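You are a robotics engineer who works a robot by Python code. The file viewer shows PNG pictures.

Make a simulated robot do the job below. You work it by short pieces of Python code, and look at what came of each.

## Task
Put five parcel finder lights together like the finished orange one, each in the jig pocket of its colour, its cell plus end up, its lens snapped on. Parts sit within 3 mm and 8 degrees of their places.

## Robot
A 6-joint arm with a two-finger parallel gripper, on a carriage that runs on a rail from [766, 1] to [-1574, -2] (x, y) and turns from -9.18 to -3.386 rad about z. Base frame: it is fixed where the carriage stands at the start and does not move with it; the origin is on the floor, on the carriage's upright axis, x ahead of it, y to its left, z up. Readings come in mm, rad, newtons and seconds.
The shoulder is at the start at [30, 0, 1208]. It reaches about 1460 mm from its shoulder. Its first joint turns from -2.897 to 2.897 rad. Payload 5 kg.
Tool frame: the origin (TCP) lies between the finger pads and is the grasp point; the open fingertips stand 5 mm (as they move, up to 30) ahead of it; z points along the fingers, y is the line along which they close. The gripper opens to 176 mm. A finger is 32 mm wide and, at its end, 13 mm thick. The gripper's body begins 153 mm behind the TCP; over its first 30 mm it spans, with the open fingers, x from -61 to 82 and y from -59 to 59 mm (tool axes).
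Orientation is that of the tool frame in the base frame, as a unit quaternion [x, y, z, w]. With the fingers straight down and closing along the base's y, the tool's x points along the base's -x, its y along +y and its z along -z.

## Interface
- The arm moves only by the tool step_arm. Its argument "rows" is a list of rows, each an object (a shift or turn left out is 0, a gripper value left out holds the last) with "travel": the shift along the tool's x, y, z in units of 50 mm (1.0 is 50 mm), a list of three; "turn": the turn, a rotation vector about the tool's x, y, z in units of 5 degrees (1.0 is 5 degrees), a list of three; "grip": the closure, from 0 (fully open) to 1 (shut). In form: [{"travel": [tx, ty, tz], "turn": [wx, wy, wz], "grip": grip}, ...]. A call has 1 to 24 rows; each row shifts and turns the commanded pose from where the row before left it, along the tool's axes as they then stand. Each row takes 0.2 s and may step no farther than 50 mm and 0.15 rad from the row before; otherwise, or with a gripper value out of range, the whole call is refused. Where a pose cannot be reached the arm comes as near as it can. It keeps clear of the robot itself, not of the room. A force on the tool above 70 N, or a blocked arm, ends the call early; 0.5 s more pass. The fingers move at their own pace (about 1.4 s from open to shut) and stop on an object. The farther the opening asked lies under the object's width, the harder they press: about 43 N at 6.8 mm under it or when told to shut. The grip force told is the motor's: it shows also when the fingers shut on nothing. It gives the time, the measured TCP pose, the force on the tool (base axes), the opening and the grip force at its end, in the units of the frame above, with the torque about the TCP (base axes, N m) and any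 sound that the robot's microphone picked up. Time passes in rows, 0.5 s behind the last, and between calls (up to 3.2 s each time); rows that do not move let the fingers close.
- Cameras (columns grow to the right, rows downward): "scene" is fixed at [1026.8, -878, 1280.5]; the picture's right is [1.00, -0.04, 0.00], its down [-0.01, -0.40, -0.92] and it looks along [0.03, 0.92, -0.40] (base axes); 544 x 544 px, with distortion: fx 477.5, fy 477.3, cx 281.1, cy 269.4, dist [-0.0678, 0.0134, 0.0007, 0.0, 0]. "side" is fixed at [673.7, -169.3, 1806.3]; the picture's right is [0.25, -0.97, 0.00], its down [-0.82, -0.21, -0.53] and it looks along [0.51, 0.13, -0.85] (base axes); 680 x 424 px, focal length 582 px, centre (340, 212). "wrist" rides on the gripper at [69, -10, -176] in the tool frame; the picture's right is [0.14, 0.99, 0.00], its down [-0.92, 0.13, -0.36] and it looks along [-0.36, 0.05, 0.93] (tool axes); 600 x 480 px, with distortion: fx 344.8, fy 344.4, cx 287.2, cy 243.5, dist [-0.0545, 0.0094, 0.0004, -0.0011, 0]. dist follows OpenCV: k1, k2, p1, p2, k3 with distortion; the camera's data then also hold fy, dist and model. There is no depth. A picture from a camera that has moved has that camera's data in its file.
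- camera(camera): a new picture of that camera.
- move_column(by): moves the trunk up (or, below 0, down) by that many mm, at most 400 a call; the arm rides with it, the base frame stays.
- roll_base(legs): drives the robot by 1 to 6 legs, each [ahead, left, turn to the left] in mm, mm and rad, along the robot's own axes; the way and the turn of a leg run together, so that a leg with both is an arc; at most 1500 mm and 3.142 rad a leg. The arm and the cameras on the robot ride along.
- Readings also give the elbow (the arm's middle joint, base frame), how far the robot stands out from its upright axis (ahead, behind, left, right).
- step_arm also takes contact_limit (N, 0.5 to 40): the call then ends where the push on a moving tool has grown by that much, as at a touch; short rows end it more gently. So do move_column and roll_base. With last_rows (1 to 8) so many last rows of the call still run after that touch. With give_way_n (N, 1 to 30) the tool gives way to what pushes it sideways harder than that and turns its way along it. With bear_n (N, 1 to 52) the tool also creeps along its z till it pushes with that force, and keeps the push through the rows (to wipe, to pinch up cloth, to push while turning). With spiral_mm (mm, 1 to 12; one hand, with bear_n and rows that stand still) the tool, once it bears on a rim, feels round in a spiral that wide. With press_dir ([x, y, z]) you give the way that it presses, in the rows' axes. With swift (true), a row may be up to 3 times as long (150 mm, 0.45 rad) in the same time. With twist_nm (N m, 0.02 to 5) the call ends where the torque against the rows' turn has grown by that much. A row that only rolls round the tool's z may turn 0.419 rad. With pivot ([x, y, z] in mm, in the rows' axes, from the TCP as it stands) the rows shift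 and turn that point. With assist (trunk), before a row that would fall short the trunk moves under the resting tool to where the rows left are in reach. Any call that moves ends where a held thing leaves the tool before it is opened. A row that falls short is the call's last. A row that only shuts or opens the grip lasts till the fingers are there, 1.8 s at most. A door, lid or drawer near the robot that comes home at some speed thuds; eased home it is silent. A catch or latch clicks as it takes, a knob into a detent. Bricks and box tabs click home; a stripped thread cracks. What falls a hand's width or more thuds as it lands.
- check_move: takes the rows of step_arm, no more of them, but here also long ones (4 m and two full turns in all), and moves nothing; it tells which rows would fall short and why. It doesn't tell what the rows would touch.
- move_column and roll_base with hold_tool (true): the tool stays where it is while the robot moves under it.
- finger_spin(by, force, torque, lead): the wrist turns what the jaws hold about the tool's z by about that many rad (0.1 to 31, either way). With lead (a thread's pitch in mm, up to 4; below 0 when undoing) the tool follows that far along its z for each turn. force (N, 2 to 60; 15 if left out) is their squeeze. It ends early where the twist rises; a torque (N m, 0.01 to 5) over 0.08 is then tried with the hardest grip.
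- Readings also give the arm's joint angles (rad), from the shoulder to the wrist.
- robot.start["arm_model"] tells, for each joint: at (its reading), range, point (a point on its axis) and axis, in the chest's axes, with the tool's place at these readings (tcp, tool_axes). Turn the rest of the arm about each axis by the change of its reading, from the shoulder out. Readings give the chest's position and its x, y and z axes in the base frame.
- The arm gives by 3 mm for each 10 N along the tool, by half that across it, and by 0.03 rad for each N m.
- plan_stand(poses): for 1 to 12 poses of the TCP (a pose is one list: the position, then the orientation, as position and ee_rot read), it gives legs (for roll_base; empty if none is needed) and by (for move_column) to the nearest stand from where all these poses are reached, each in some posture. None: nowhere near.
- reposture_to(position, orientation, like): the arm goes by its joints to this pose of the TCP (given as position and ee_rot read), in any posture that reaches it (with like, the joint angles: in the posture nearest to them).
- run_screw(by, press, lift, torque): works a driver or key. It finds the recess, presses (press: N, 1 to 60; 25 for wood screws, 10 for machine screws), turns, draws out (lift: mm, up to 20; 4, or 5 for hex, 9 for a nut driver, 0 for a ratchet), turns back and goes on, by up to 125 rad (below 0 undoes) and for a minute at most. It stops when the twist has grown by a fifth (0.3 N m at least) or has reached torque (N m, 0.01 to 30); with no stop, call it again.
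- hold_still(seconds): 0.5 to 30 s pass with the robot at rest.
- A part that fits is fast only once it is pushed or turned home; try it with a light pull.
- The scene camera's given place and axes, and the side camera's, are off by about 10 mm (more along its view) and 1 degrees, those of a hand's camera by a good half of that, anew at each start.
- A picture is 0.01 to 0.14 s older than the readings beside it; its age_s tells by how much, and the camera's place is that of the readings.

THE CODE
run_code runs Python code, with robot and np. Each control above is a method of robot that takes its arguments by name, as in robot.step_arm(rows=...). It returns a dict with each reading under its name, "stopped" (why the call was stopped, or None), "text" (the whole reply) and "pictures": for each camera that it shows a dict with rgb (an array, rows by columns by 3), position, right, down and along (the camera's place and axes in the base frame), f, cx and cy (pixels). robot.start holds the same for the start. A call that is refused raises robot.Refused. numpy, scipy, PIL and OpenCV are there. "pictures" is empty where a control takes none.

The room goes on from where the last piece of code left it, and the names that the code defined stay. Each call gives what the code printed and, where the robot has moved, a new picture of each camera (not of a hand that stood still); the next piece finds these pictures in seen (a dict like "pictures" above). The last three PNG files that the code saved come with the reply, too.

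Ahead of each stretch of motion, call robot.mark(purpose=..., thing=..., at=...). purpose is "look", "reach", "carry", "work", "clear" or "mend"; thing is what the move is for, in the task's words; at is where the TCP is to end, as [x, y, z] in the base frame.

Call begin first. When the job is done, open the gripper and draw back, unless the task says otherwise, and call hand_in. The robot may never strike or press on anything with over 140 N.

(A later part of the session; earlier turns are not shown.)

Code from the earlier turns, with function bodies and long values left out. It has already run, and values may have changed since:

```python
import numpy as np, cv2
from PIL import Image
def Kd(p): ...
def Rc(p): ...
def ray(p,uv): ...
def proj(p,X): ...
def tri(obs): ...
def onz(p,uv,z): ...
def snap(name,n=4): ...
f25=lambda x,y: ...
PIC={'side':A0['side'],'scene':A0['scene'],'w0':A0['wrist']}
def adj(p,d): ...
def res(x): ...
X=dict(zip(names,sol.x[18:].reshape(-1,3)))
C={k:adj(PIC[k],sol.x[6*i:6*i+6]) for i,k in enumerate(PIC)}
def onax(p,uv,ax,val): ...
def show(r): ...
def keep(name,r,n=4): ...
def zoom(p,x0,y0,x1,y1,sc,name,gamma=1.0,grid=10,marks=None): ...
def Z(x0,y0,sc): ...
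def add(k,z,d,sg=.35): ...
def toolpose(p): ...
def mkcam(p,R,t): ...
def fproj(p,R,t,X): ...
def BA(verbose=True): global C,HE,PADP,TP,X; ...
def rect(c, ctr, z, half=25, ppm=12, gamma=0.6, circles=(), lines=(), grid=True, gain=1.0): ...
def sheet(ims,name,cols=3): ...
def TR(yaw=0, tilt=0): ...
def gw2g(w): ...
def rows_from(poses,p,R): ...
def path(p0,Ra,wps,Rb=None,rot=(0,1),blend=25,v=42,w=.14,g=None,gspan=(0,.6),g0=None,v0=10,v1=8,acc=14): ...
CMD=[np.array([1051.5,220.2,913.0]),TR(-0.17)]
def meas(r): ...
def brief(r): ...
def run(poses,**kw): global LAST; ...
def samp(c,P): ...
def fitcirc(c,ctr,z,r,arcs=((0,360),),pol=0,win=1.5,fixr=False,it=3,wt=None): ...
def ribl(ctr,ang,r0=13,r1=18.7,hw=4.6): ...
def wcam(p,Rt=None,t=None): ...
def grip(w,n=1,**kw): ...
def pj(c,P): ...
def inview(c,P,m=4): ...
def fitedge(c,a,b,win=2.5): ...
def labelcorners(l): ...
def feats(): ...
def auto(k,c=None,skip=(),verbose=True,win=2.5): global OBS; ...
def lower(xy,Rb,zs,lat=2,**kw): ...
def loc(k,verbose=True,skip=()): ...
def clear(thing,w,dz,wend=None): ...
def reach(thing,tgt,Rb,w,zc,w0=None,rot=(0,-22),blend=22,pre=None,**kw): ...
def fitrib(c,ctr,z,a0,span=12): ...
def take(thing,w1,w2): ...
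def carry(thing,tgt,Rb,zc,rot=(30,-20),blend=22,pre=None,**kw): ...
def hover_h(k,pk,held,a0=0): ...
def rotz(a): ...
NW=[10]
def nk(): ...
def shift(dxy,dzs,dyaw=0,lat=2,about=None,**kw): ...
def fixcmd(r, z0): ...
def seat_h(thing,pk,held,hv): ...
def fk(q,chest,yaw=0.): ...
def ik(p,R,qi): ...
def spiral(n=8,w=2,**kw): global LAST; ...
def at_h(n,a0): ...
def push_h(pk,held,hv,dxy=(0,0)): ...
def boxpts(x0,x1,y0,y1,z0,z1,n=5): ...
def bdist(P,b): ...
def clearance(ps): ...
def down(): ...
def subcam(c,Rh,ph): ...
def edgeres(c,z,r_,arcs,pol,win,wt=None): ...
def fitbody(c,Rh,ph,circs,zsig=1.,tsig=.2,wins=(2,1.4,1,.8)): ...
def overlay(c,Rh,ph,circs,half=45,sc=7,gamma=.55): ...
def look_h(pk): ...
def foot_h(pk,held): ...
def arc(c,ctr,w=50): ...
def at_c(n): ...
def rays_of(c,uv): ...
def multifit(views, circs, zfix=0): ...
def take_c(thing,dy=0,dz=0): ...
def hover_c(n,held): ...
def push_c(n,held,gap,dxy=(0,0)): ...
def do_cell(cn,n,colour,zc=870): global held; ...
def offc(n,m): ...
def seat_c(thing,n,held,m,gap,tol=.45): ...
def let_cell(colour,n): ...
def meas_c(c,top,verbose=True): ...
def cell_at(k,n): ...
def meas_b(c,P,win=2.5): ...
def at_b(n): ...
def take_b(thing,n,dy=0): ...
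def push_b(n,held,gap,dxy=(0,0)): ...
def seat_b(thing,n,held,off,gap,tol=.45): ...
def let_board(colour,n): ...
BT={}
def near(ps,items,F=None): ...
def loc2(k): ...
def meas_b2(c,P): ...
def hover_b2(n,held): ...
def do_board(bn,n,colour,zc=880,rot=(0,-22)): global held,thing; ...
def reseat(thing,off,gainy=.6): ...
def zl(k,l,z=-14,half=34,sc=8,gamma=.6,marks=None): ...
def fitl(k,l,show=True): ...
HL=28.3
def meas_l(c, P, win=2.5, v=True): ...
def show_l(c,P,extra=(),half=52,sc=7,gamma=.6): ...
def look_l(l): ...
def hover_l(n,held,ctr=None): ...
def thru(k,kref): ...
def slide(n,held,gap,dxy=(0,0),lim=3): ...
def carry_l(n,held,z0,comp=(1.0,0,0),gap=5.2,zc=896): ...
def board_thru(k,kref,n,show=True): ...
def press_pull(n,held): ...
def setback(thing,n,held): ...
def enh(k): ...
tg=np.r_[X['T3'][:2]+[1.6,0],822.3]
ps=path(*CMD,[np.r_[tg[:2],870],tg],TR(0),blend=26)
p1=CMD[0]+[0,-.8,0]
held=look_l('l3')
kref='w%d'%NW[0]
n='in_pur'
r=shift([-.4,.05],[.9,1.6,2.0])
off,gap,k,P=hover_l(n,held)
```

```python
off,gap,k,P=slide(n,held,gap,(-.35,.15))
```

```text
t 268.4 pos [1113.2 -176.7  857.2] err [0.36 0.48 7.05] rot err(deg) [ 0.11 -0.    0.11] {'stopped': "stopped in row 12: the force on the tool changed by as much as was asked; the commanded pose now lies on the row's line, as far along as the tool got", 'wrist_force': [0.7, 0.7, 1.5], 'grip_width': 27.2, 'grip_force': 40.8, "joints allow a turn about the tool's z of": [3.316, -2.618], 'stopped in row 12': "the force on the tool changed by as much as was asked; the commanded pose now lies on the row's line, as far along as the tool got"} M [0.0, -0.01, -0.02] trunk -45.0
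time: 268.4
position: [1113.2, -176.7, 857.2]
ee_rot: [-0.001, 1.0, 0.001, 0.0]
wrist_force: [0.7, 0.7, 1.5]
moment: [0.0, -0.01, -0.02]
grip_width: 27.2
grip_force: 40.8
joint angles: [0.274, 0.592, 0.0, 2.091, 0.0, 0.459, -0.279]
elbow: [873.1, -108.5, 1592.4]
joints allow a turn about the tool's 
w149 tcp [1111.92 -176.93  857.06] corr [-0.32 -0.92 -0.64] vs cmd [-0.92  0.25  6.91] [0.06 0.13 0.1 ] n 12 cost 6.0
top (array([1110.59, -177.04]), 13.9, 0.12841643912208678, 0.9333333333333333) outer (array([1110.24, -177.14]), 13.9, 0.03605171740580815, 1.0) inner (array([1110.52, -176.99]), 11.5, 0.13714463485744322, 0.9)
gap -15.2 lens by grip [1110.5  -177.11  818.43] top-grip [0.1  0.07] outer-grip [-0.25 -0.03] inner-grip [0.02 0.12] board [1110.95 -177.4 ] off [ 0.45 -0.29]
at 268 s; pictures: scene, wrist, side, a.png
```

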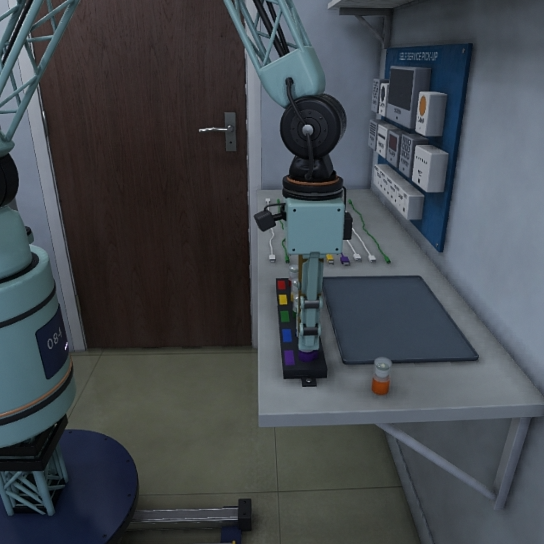

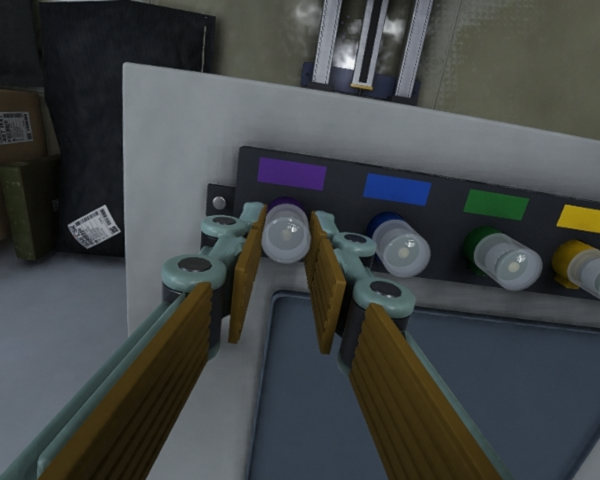

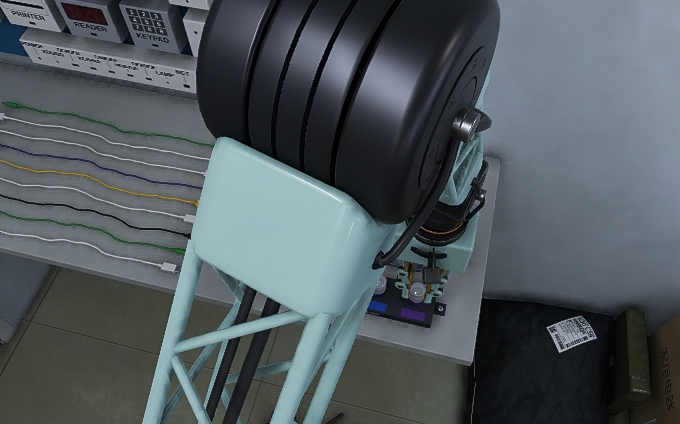

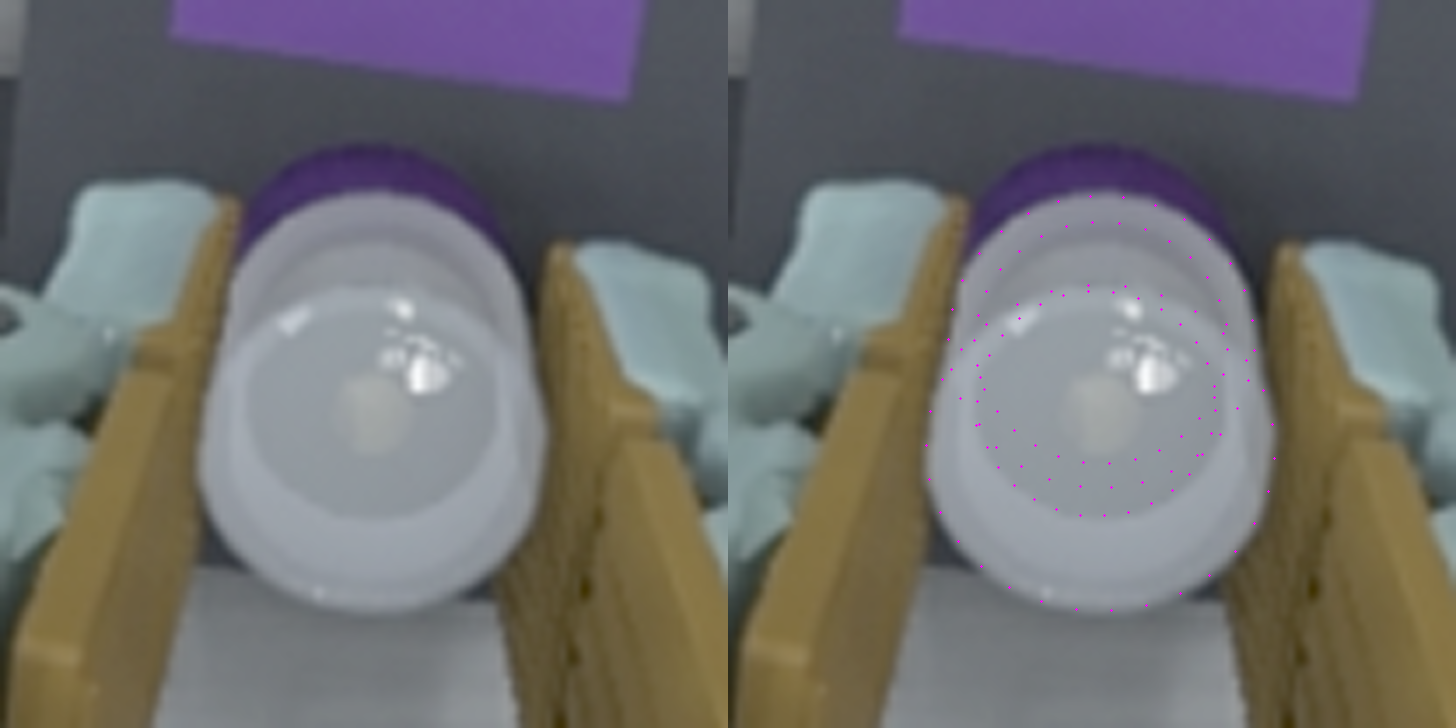

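```python
CMD[0][2]=856.7
robot.mark(purpose='mend',thing='lens',at=(CMD[0]+[.45,-.15,-5]).tolist())
r=shift([.45,-.15],[-.7,-.5,.6,1.8,3.0,4.2,5.4,6.6,7.8,9.0],lat=2,contact_limit=3.5);print(r.get('heard'))
off,gap,k,P=hover_l(n,held)
if r['stopped']: CMD[0][2]=TP[k][1][2]
```

```text
t 270.6 pos [1113.2 -177.3  853.8] err [-0.09  0.03  6.1 ] rot err(deg) [ 0.11 -0.    0.11] {'stopped': "stopped in row 9: the force on the tool changed by as much as was asked; the commanded pose now lies on the row's line, as far along as the tool got", 'wrist_force': [0.6, -0.9, -1.2], 'grip_width': 27.2, 'grip_force': 41.2, "joints allow a turn about the tool's z of": [3.316, -2.618], 'heard': 'snap', 'stopped in row 9': "the force on the tool changed by as much as was asked; the commanded pose now lies on the row's line, as far along as the tool got"} M [-0.04, 0.0, 0.01] trunk -45.0
snap
w150 tcp [1112.58 -176.97  852.63] corr [-0.35  0.23 -0.65] vs cmd [-0.7   0.37  4.93] [0.01 0.04 0.09] n 13 cost 9.9
top (array([1111.3 , -177.14]), 13.9, 0.0767184256265745, 0.9333333333333333) outer (array([1110.96, -177.23]), 13.9, 0.03385884459548816, 1.0) inner (array([1111.16, -177.22]), 11.5, 0.0823926624079192, 0.7666666666666667)
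gap -19.6 lens by grip [1111.22 -177.18  814.  ] top-grip [0.07 0.04] outer-grip [-0.26 -0.05] inner-grip [-0.07 -0.04] board [1110.95 -177.4 ] off [-0.27 -0.22]
at 271 s; pictures: scene, wrist, side, a.png
```

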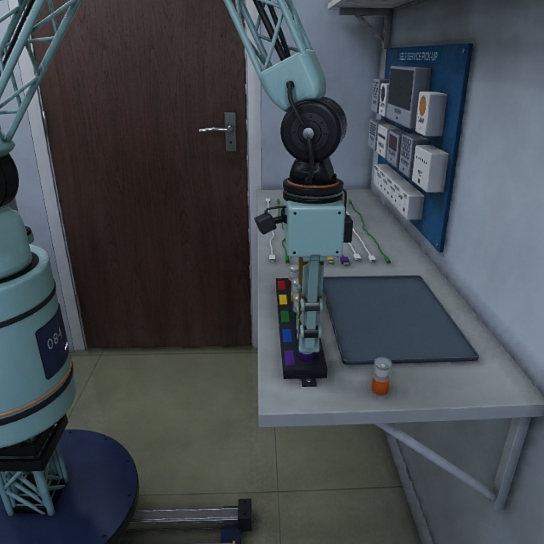

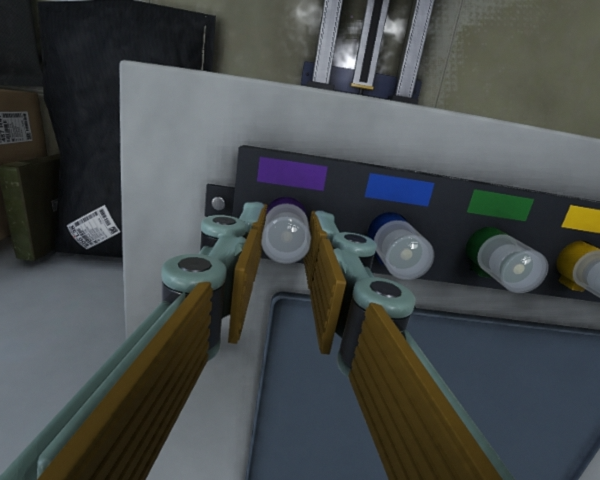

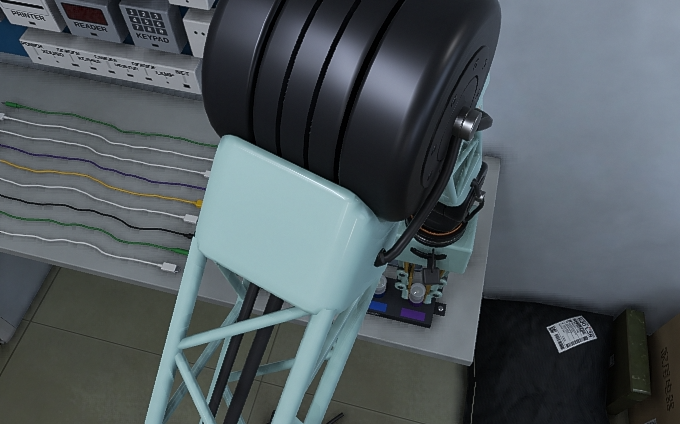

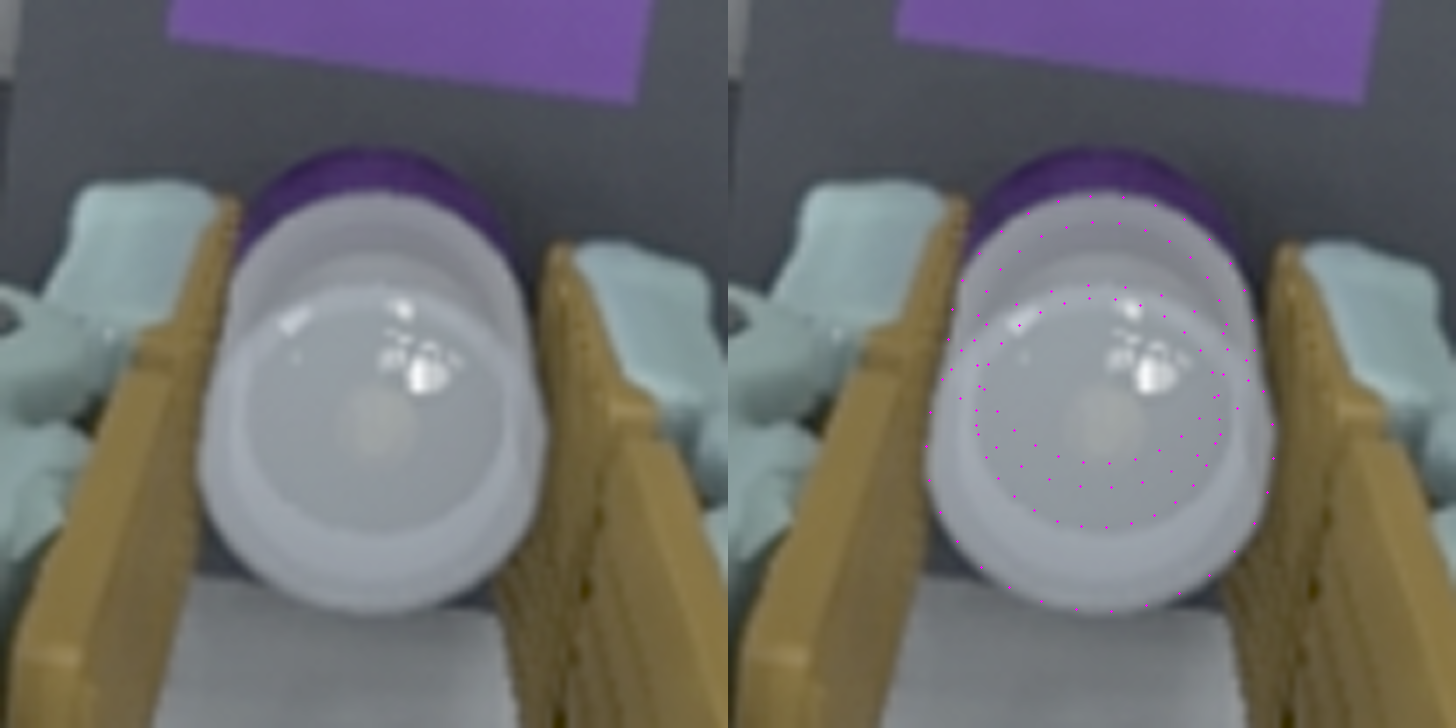

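```python
P0,P=press_pull(n,held)
```

```text
t 272.2 pos [1113.1 -177.4  853.4] err [-0.19 -0.07  8.57] rot err(deg) [ 0.11 -0.    0.11] {'stopped': "stopped in row 6: the force on the tool changed by as much as was asked; the commanded pose now lies on the row's line, as far along as the tool got", 'wrist_force': [-0.2, -0.8, 1.4], 'grip_width': 27.2, 'grip_force': 40.5, "joints allow a turn about the tool's z of": [3.316, -2.618], 'stopped in row 6': "the force on the tool changed by as much as was asked; the commanded pose now lies on the row's line, as far along as the tool got"} M [-0.04, 0.02, -0.03] trunk -45.0
None
w151 tcp [1112.45 -177.05  852.21] corr [-0.37  0.28 -0.72] vs cmd [-0.83  0.28  7.38] [0.06 0.05 0.09] n 13 cost 9.8
top (array([1111.16, -177.19]), 13.9, 0.11031405418032225, 0.9333333333333333) outer (array([1110.82, -177.28]), 13.9, 0.0319337147690959, 1.0) inner (array([1111.  , -177.28]), 11.5, 0.10259652343083303, 0.8333333333333334)
gap -20.0 lens by grip [1111.08 -177.23  813.58] top-grip [0.08 0.04] outer-grip [-0.26 -0.05] inner-grip [-0.08 -0.05] board [1110.95 -177.4 ] off [-0.13 -0.17]
t 273.0 pos [1113.1 -177.6  854.9] err [-0.19 -0.27 -0.2 ] rot err(deg) [ 0.11 -0.    0.11] {'stopped': None, 'wrist_force': [-0.9, -0.2, -1.2], 'grip_width': 27.2, 'grip_force': 41.1, "joints allow a turn about the tool's z of": [3.316, -2.618]} M [0.0, -0.01, -0.01] trunk -45.0
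None
w152 tcp [1112.45 -177.02  854.36] corr [ 0.02  0.22 -0.38] vs cmd [-0.84  0.32 -0.74] [0.02 0.08 0.08] n 12 cost 8.7
top (array([1111.14, -177.17]), 13.9, 0.09653591100728498, 0.9333333333333333) outer (array([1110.8 , -177.26]), 13.9, 0.03249596772919627, 1.0) inner (array([1111.  , -177.22]), 11.5, 0.08534792523359691, 0.7166666666666667)
gap -17.9 lens by grip [1111.06 -177.22  815.73] top-grip [0.08 0.05] outer-grip [-0.26 -0.04] inner-grip [-0.05  0.  ] board [1110.95 -177.4 ] off [-0.11 -0.18]
rose 2.1538048844311106
at 273 s; pictures: scene, wrist, side, a.png
```

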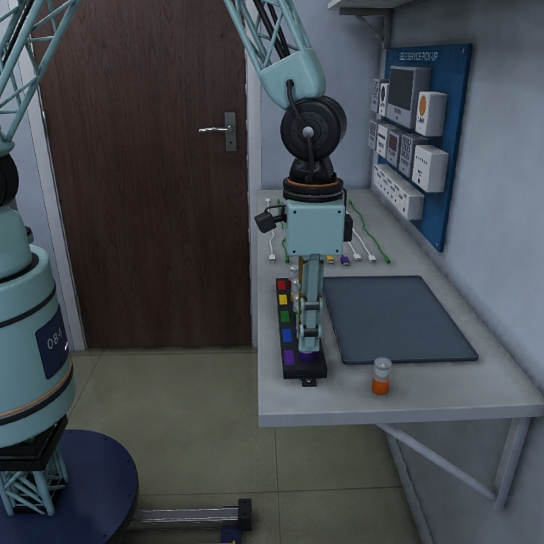

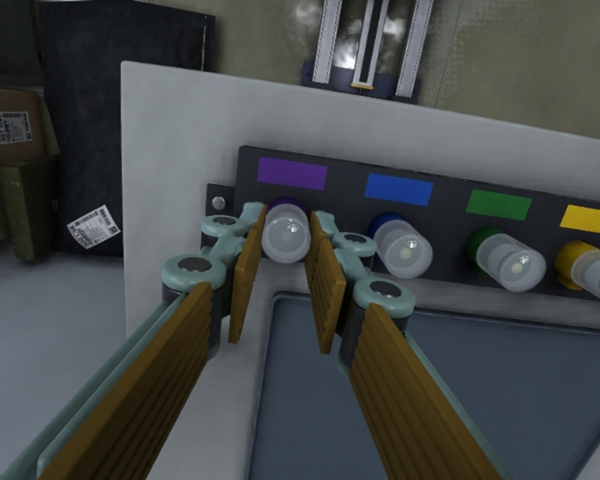

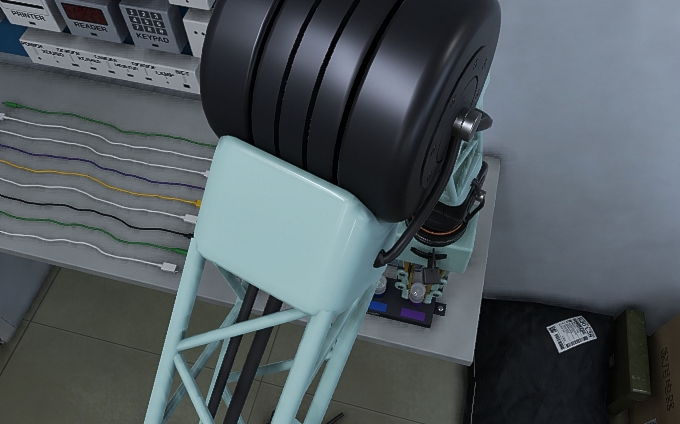

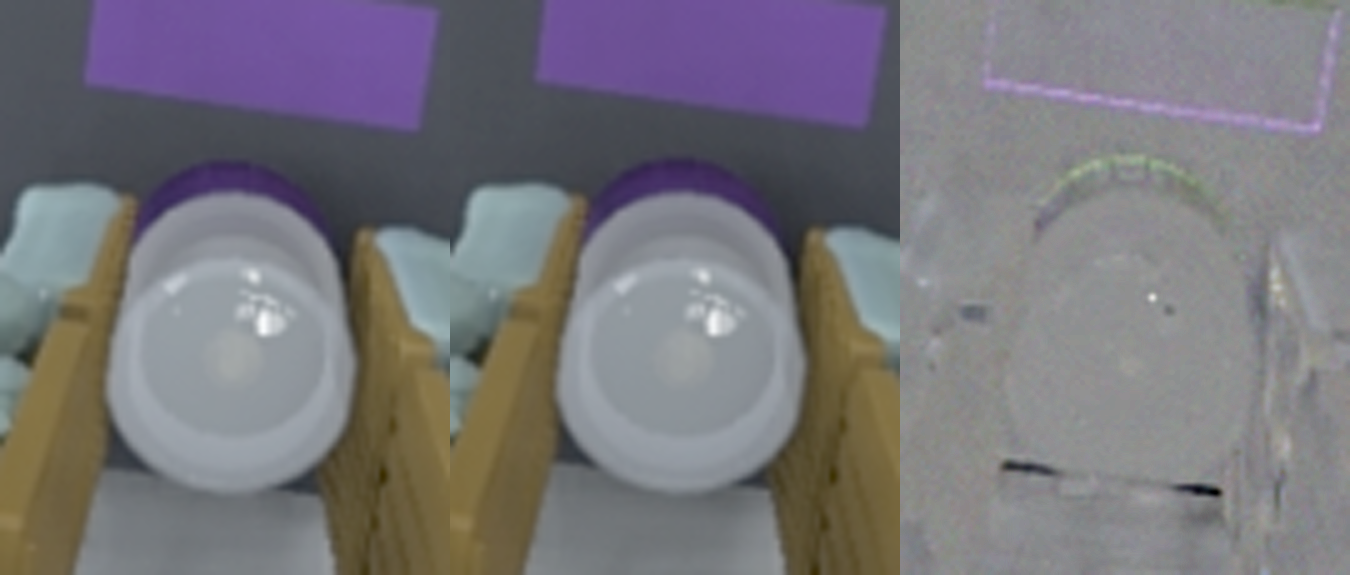

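```python
r,P=setback('purple light',n,held)
assert r['stopped'] and P[2]<814.8
tg=CMD[0]+[0,0,125];robot.mark(purpose='clear',thing='purple light',at=tg.tolist())
up=path(*CMD,[tg],v0=8,v1=10,v=32)
ps=[(CMD[0].copy(),CMD[1],gw2g(38))]+[(p,R_,None if p[2]<895 else gw2g(38+(p[2]-880)*.5)) for p,R_,_ in up]
print(clearance(ps),[round(p[0][2]) for p in ps]);ck=robot.check_move(rows=rows_from(ps,*CMD))['text'];assert 'every row' in ck
r=run(ps)
k=nk();keep(k,LAST,6);c=loc(k,False)
Image.fromarray(zoom(PIC[k],200,130,560,300,4,None,.7)).save('a.png')
```

```text
t 274.4 pos [1112.6 -177.2  853.6] err [-0.69  0.13  4.9 ] rot err(deg) [ 0.11 -0.    0.11] {'stopped': "stopped in row 5: the force on the tool changed by as much as was asked; the commanded pose now lies on the row's line, as far along as the tool got", 'wrist_force': [0.6, -0.4, 0.7], 'grip_width': 27.2, 'grip_force': 41.5, "joints allow a turn about the tool's z of": [3.316, -2.618], 'stopped in row 5': "the force on the tool changed by as much as was asked; the commanded pose now lies on the row's line, as far along as the tool got"} M [0.03, 0.01, -0.03] trunk -45.0
w153 tcp [1112.25 -176.99  852.37] corr [-0.17 -0.1  -0.37] vs cmd [-1.04  0.34  3.67] [0.02 0.   0.09] n 12 cost 6.2
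top (array([1110.96, -177.14]), 13.9, 0.09754172487527413, 0.9333333333333333) outer (array([1110.65, -177.24]), 13.9, 0.02833628474721106, 1.0) inner (array([1110.86, -177.23]), 11.5, 0.06965048664739015, 0.7166666666666667)
gap -19.9 lens by grip [1110.91 -177.19  813.74] top-grip [0.05 0.05] outer-grip [-0.27 -0.05] inner-grip [-0.05 -0.04] board [1110.95 -177.4 ] off [ 0.04 -0.21]
({'wall': 310, 'panel': 455, 'boxes': 442, 'hub': 551, 'shelf': 111}, np.float64(0.45)) [852, 863, 888, 920, 948, 968, 977]
t 276.4 pos [1111.9 -176.4  979. ] err [-1.39  0.93  1.51] rot err(deg) [-0.34 -0.34  0.11] {'stopped': None, 'wrist_force': [-0.4, 0.0, 0.4], 'grip_width': 87.2, 'grip_force': 0.1, "joints allow a turn about the tool's z of": [3.142, -2.618]} M [-0.02, -0.05, 0.0] trunk -45.0
w154 tcp [1112.56 -176.46  978.07] corr [ 0.44  0.1  -0.41] vs cmd [-0.72  0.87  0.58] [-0.26 -0.43  0.09] n 20 cost 14.1
at 276 s; pictures: scene, wrist, side, a.png
```

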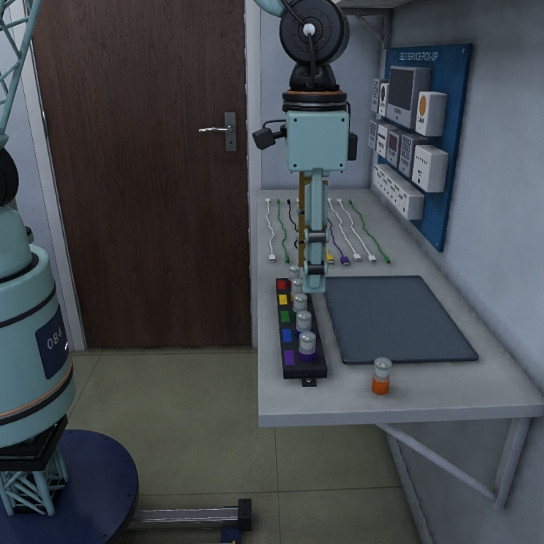

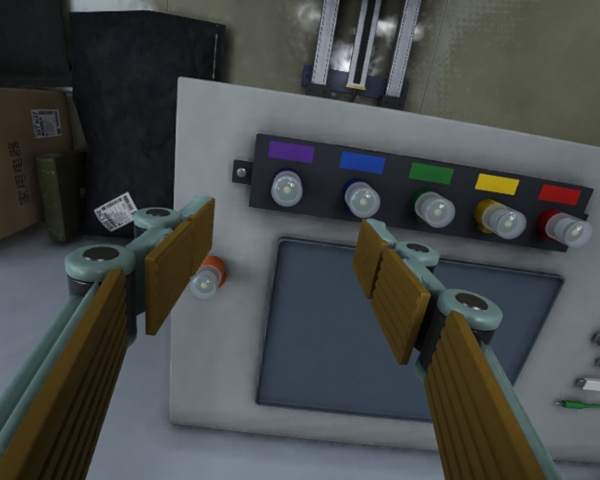

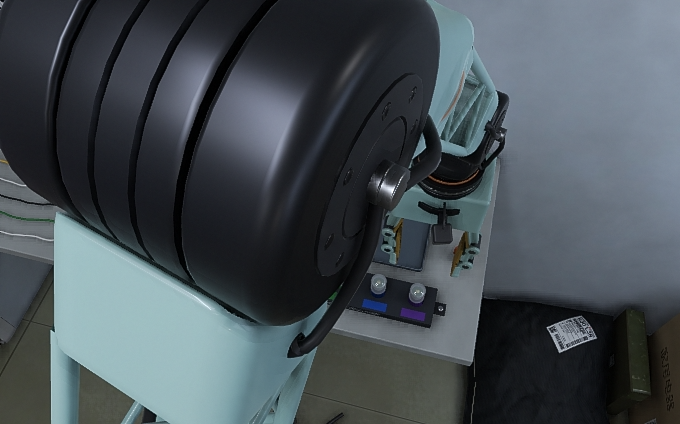

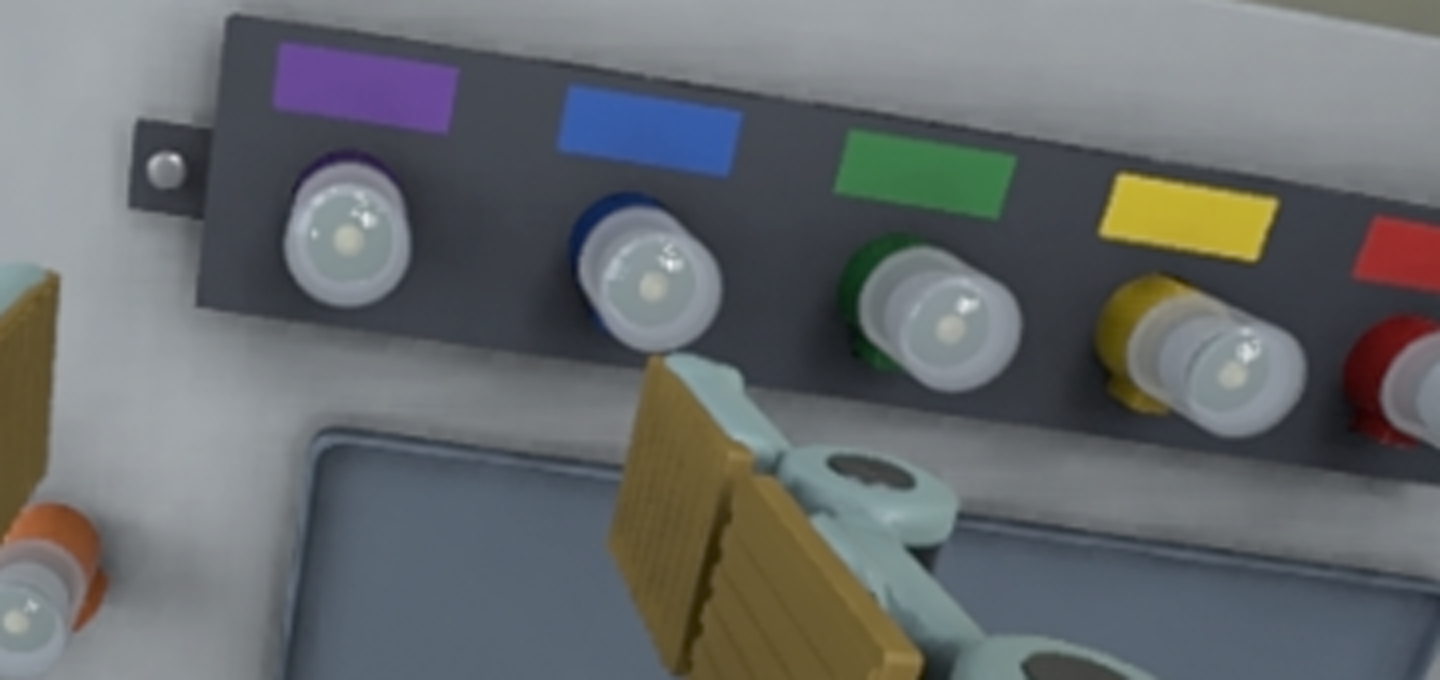

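```python
VW={'in_red':['w117','w121','w126','w127','w128','w131','w136','w154'],'in_yel':['w126','w127','w128','w131','w136','w141','w154'],'in_grn':['w136','w139','w141','w147','w150','w154'],'in_blu':['w147','w150','w153','w154'],'in_pur':['w153','w154'],'or':['w17','w139','w141','w144','w145']}
for n_,ks in VW.items():
    P=BT[n_] if n_!='or' else np.array([1225.9,-248.5,0]);zf=788.3 if n_!='or' else 780.6;ob=[];ob2=[]
    for q in ks:
        c=C[q];Pt=np.r_[P[:2],zf+25.5+HL]
        if not inview(c,Pt,18): continue
        f=fitcirc(c,Pt,Pt[2],14.0,pol=0,win=1.5,fixr=True);ob.append((c,pj(c,np.r_[f[0],Pt[2]])[0]))
        g=fitcirc(c,P,zf+48.25,3.7,pol=-1,wt=[1,0,-1],win=1.3,fixr=True);ob2.append((c,pj(c,np.r_[g[0],zf+48.25])[0]))
    T,e=tri(ob);L,e2=tri(ob2);print(n_,len(ob),'lens top rim',T[:2],'h %.1f'%(T[2]-zf),'res %.2f'%max(e),'| LED',L[:2],'h %.1f'%(L[2]-zf),'res %.2f'%max(e2))
sc=snap('scene',6);Image.fromarray(zoom(sc,255,255,415,405,7,None,.7)).save('a.png')
Image.fromarray(zoom(PIC['w154'],440,160,600,270,7,None,.7)).save('b.png')
```

```text
in_red 8 lens top rim [1110.86  110.8 ] h 52.8 res 0.37 | LED [1109.93  110.28] h 48.3 res 0.59
in_yel 7 lens top rim [1111.59   38.68] h 54.3 res 0.16 | LED [1111.81   38.92] h 48.0 res 0.64
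in_grn 6 lens top rim [1110.63  -33.56] h 54.3 res 0.13 | LED [1111.25  -33.45] h 47.8 res 0.69
in_blu 4 lens top rim [1111.5  -105.44] h 54.5 res 0.05 | LED [1110.48 -107.01] h 51.6 res 0.43
in_pur 2 lens top rim [1112.04 -177.15] h 50.8 res 0.13 | LED [1111.67 -176.82] h 45.9 res 0.08
or 4 lens top rim [1226.23 -248.46] h 53.0 res 0.69 | LED [1225.76 -248.69] h 47.9 res 0.50
at 276 s; pictures: a.png, b.png
```

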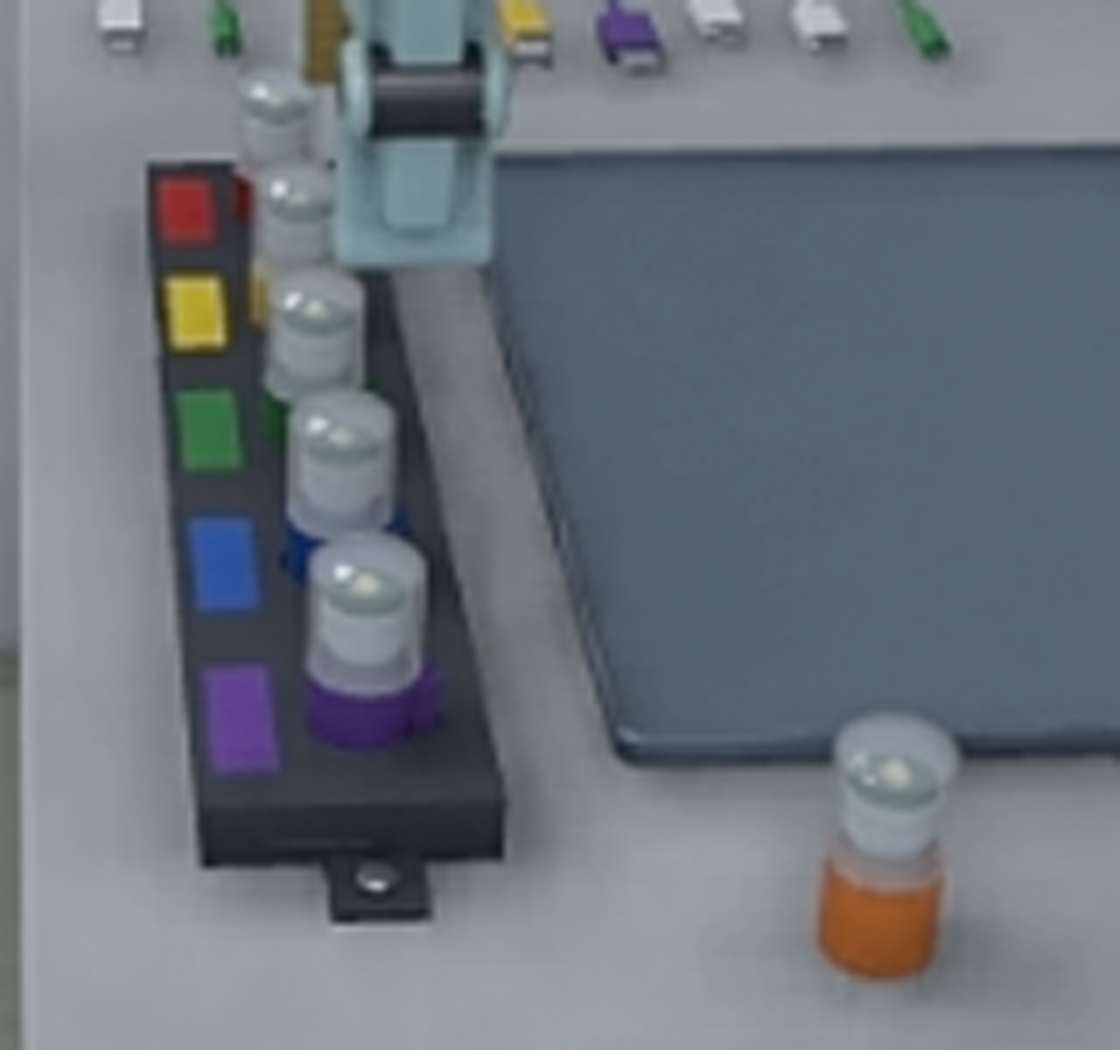

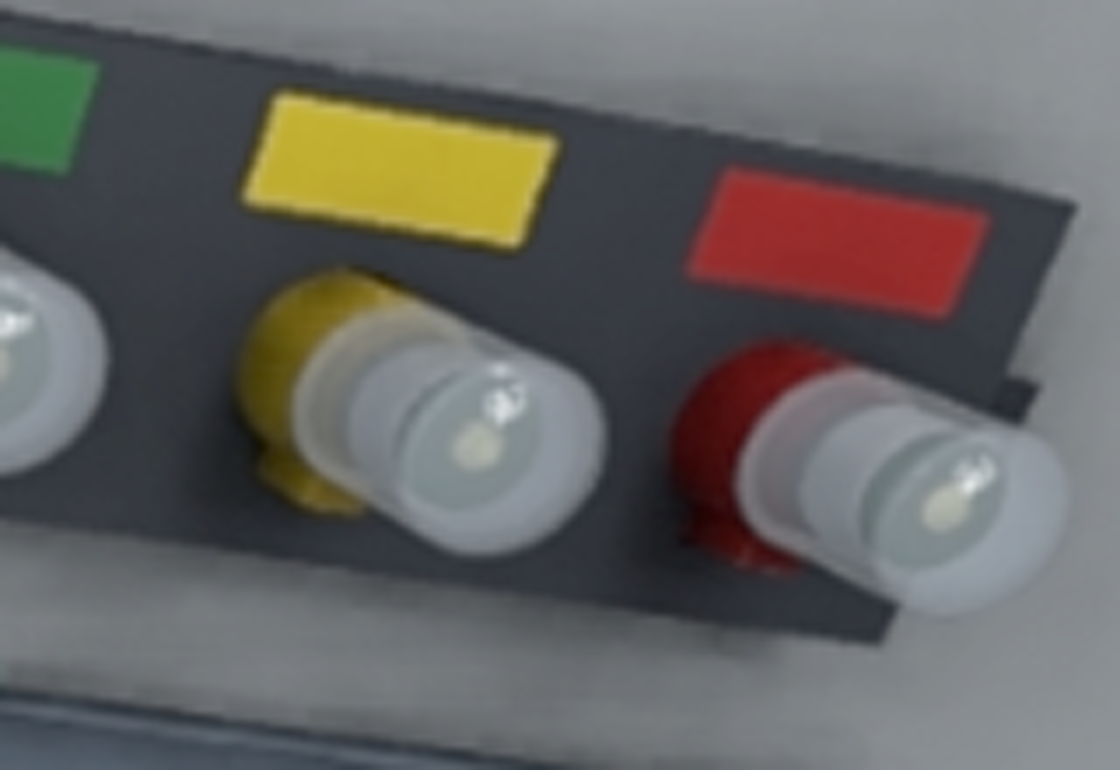

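```python
def ledpx(c,P):
    u,v=pj(c,P)[0];x0,y0=int(u)-11,int(v)-11;a=c['rgb'][y0:y0+23,x0:x0+23].astype(float);s=cv2.GaussianBlur(a[...,0]-a[...,2]-.7*np.maximum(a[...,2]-185,0),(0,0),.7)
    yy,xx=np.mgrid[:23,:23];m=np.hypot(xx+x0-u,yy+y0-v)<10;w=np.clip((s-np.percentile(s[m],35))/(np.percentile(s[m],92)-np.percentile(s[m],35))-.4,0,.25)*m
    return np.array([(w*xx).sum()/w.sum()+x0,(w*yy).sum()/w.sum()+y0])
for n_,ks in {'in_blu':['w144','w147','w150','w153','w154'],'in_grn':['w135','w141','w150','w154'],'in_yel':['w125','w131','w141','w154'],'in_red':['w116','w122','w131','w154']}.items():
    L,e=tri([(C[q],ledpx(C[q],np.r_[BT[n_][:2],836.6])) for q in ks]);print(n_,L[:2],'h %.1f'%(L[2]-788.3),np.round(e,2))
# scene camera: same crop about each light's expected LED point
sk=[q for q in C if not q.startswith('w')];print(sk)
cs=dict(C[[q for q in sk if C[q]['rgb'].shape[0]==544][-1]]);cs['rgb']=sc['rgb'];ims=[]
for n_ in ['in_grn','in_blu','in_pur','or']:
    P=BT[n_][:2] if n_!='or' else np.array([1225.9,-248.5]);zf=788.3 if n_!='or' else 780.6
    u,v=pj(cs,np.r_[P,zf+36])[0].astype(int);th=np.linspace(np.pi,2*np.pi,7)
    mk=[pj(cs,np.c_[P[0]+r_*np.cos(th),P[1]+r_*np.sin(th),np.full(7,zf+z)]) for r_,z in ((13.8,25.3),(11.1,35.7),(10,46.2))]+[pj(cs,np.r_[P,zf+48.3])]
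    ims.append(zoom(cs,u-15,v-20,u+15,v+20,12,None,.7,marks=mk))
sheet(ims,'a.png',4)
```

```text
in_blu [1111.53 -105.32] h 48.1 [0.19 0.02 0.1  0.19 0.35]
in_grn [1111.01  -33.1 ] h 47.8 [0.09 0.1  0.12 0.12]
in_yel [1111.54   38.75] h 48.4 [0.11 0.2  0.09 0.16]
in_red [1109.95  110.56] h 48.1 [0.13 0.23 0.04 0.11]
['side', 'scene']
at 276 s; pictures: a.png
```

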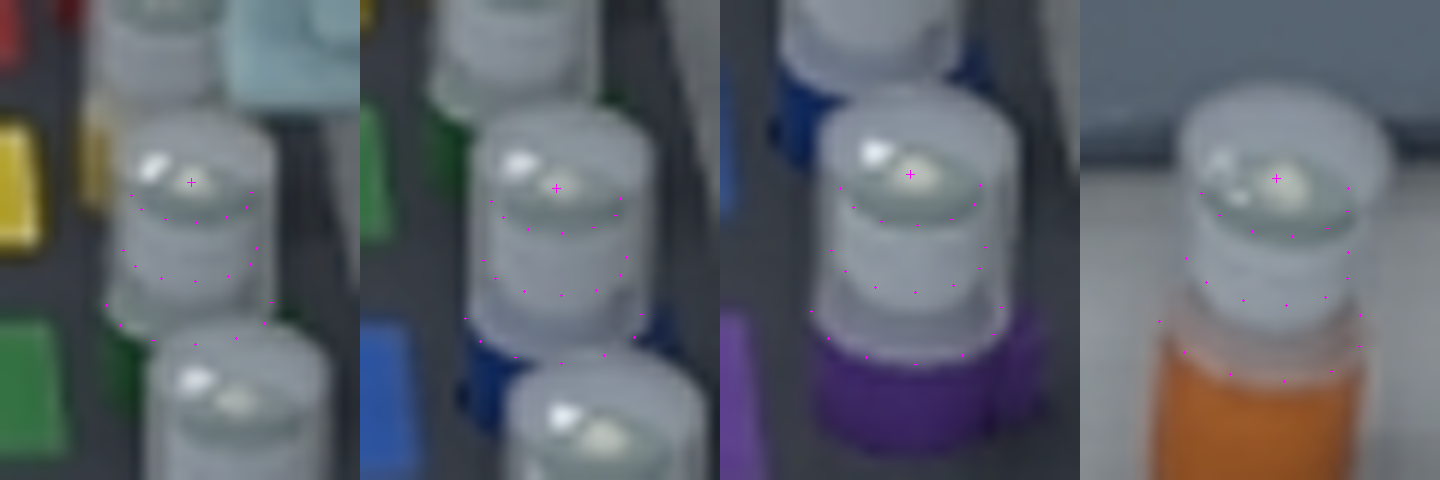

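Request:
hand_in()

```text
Handed in.
```

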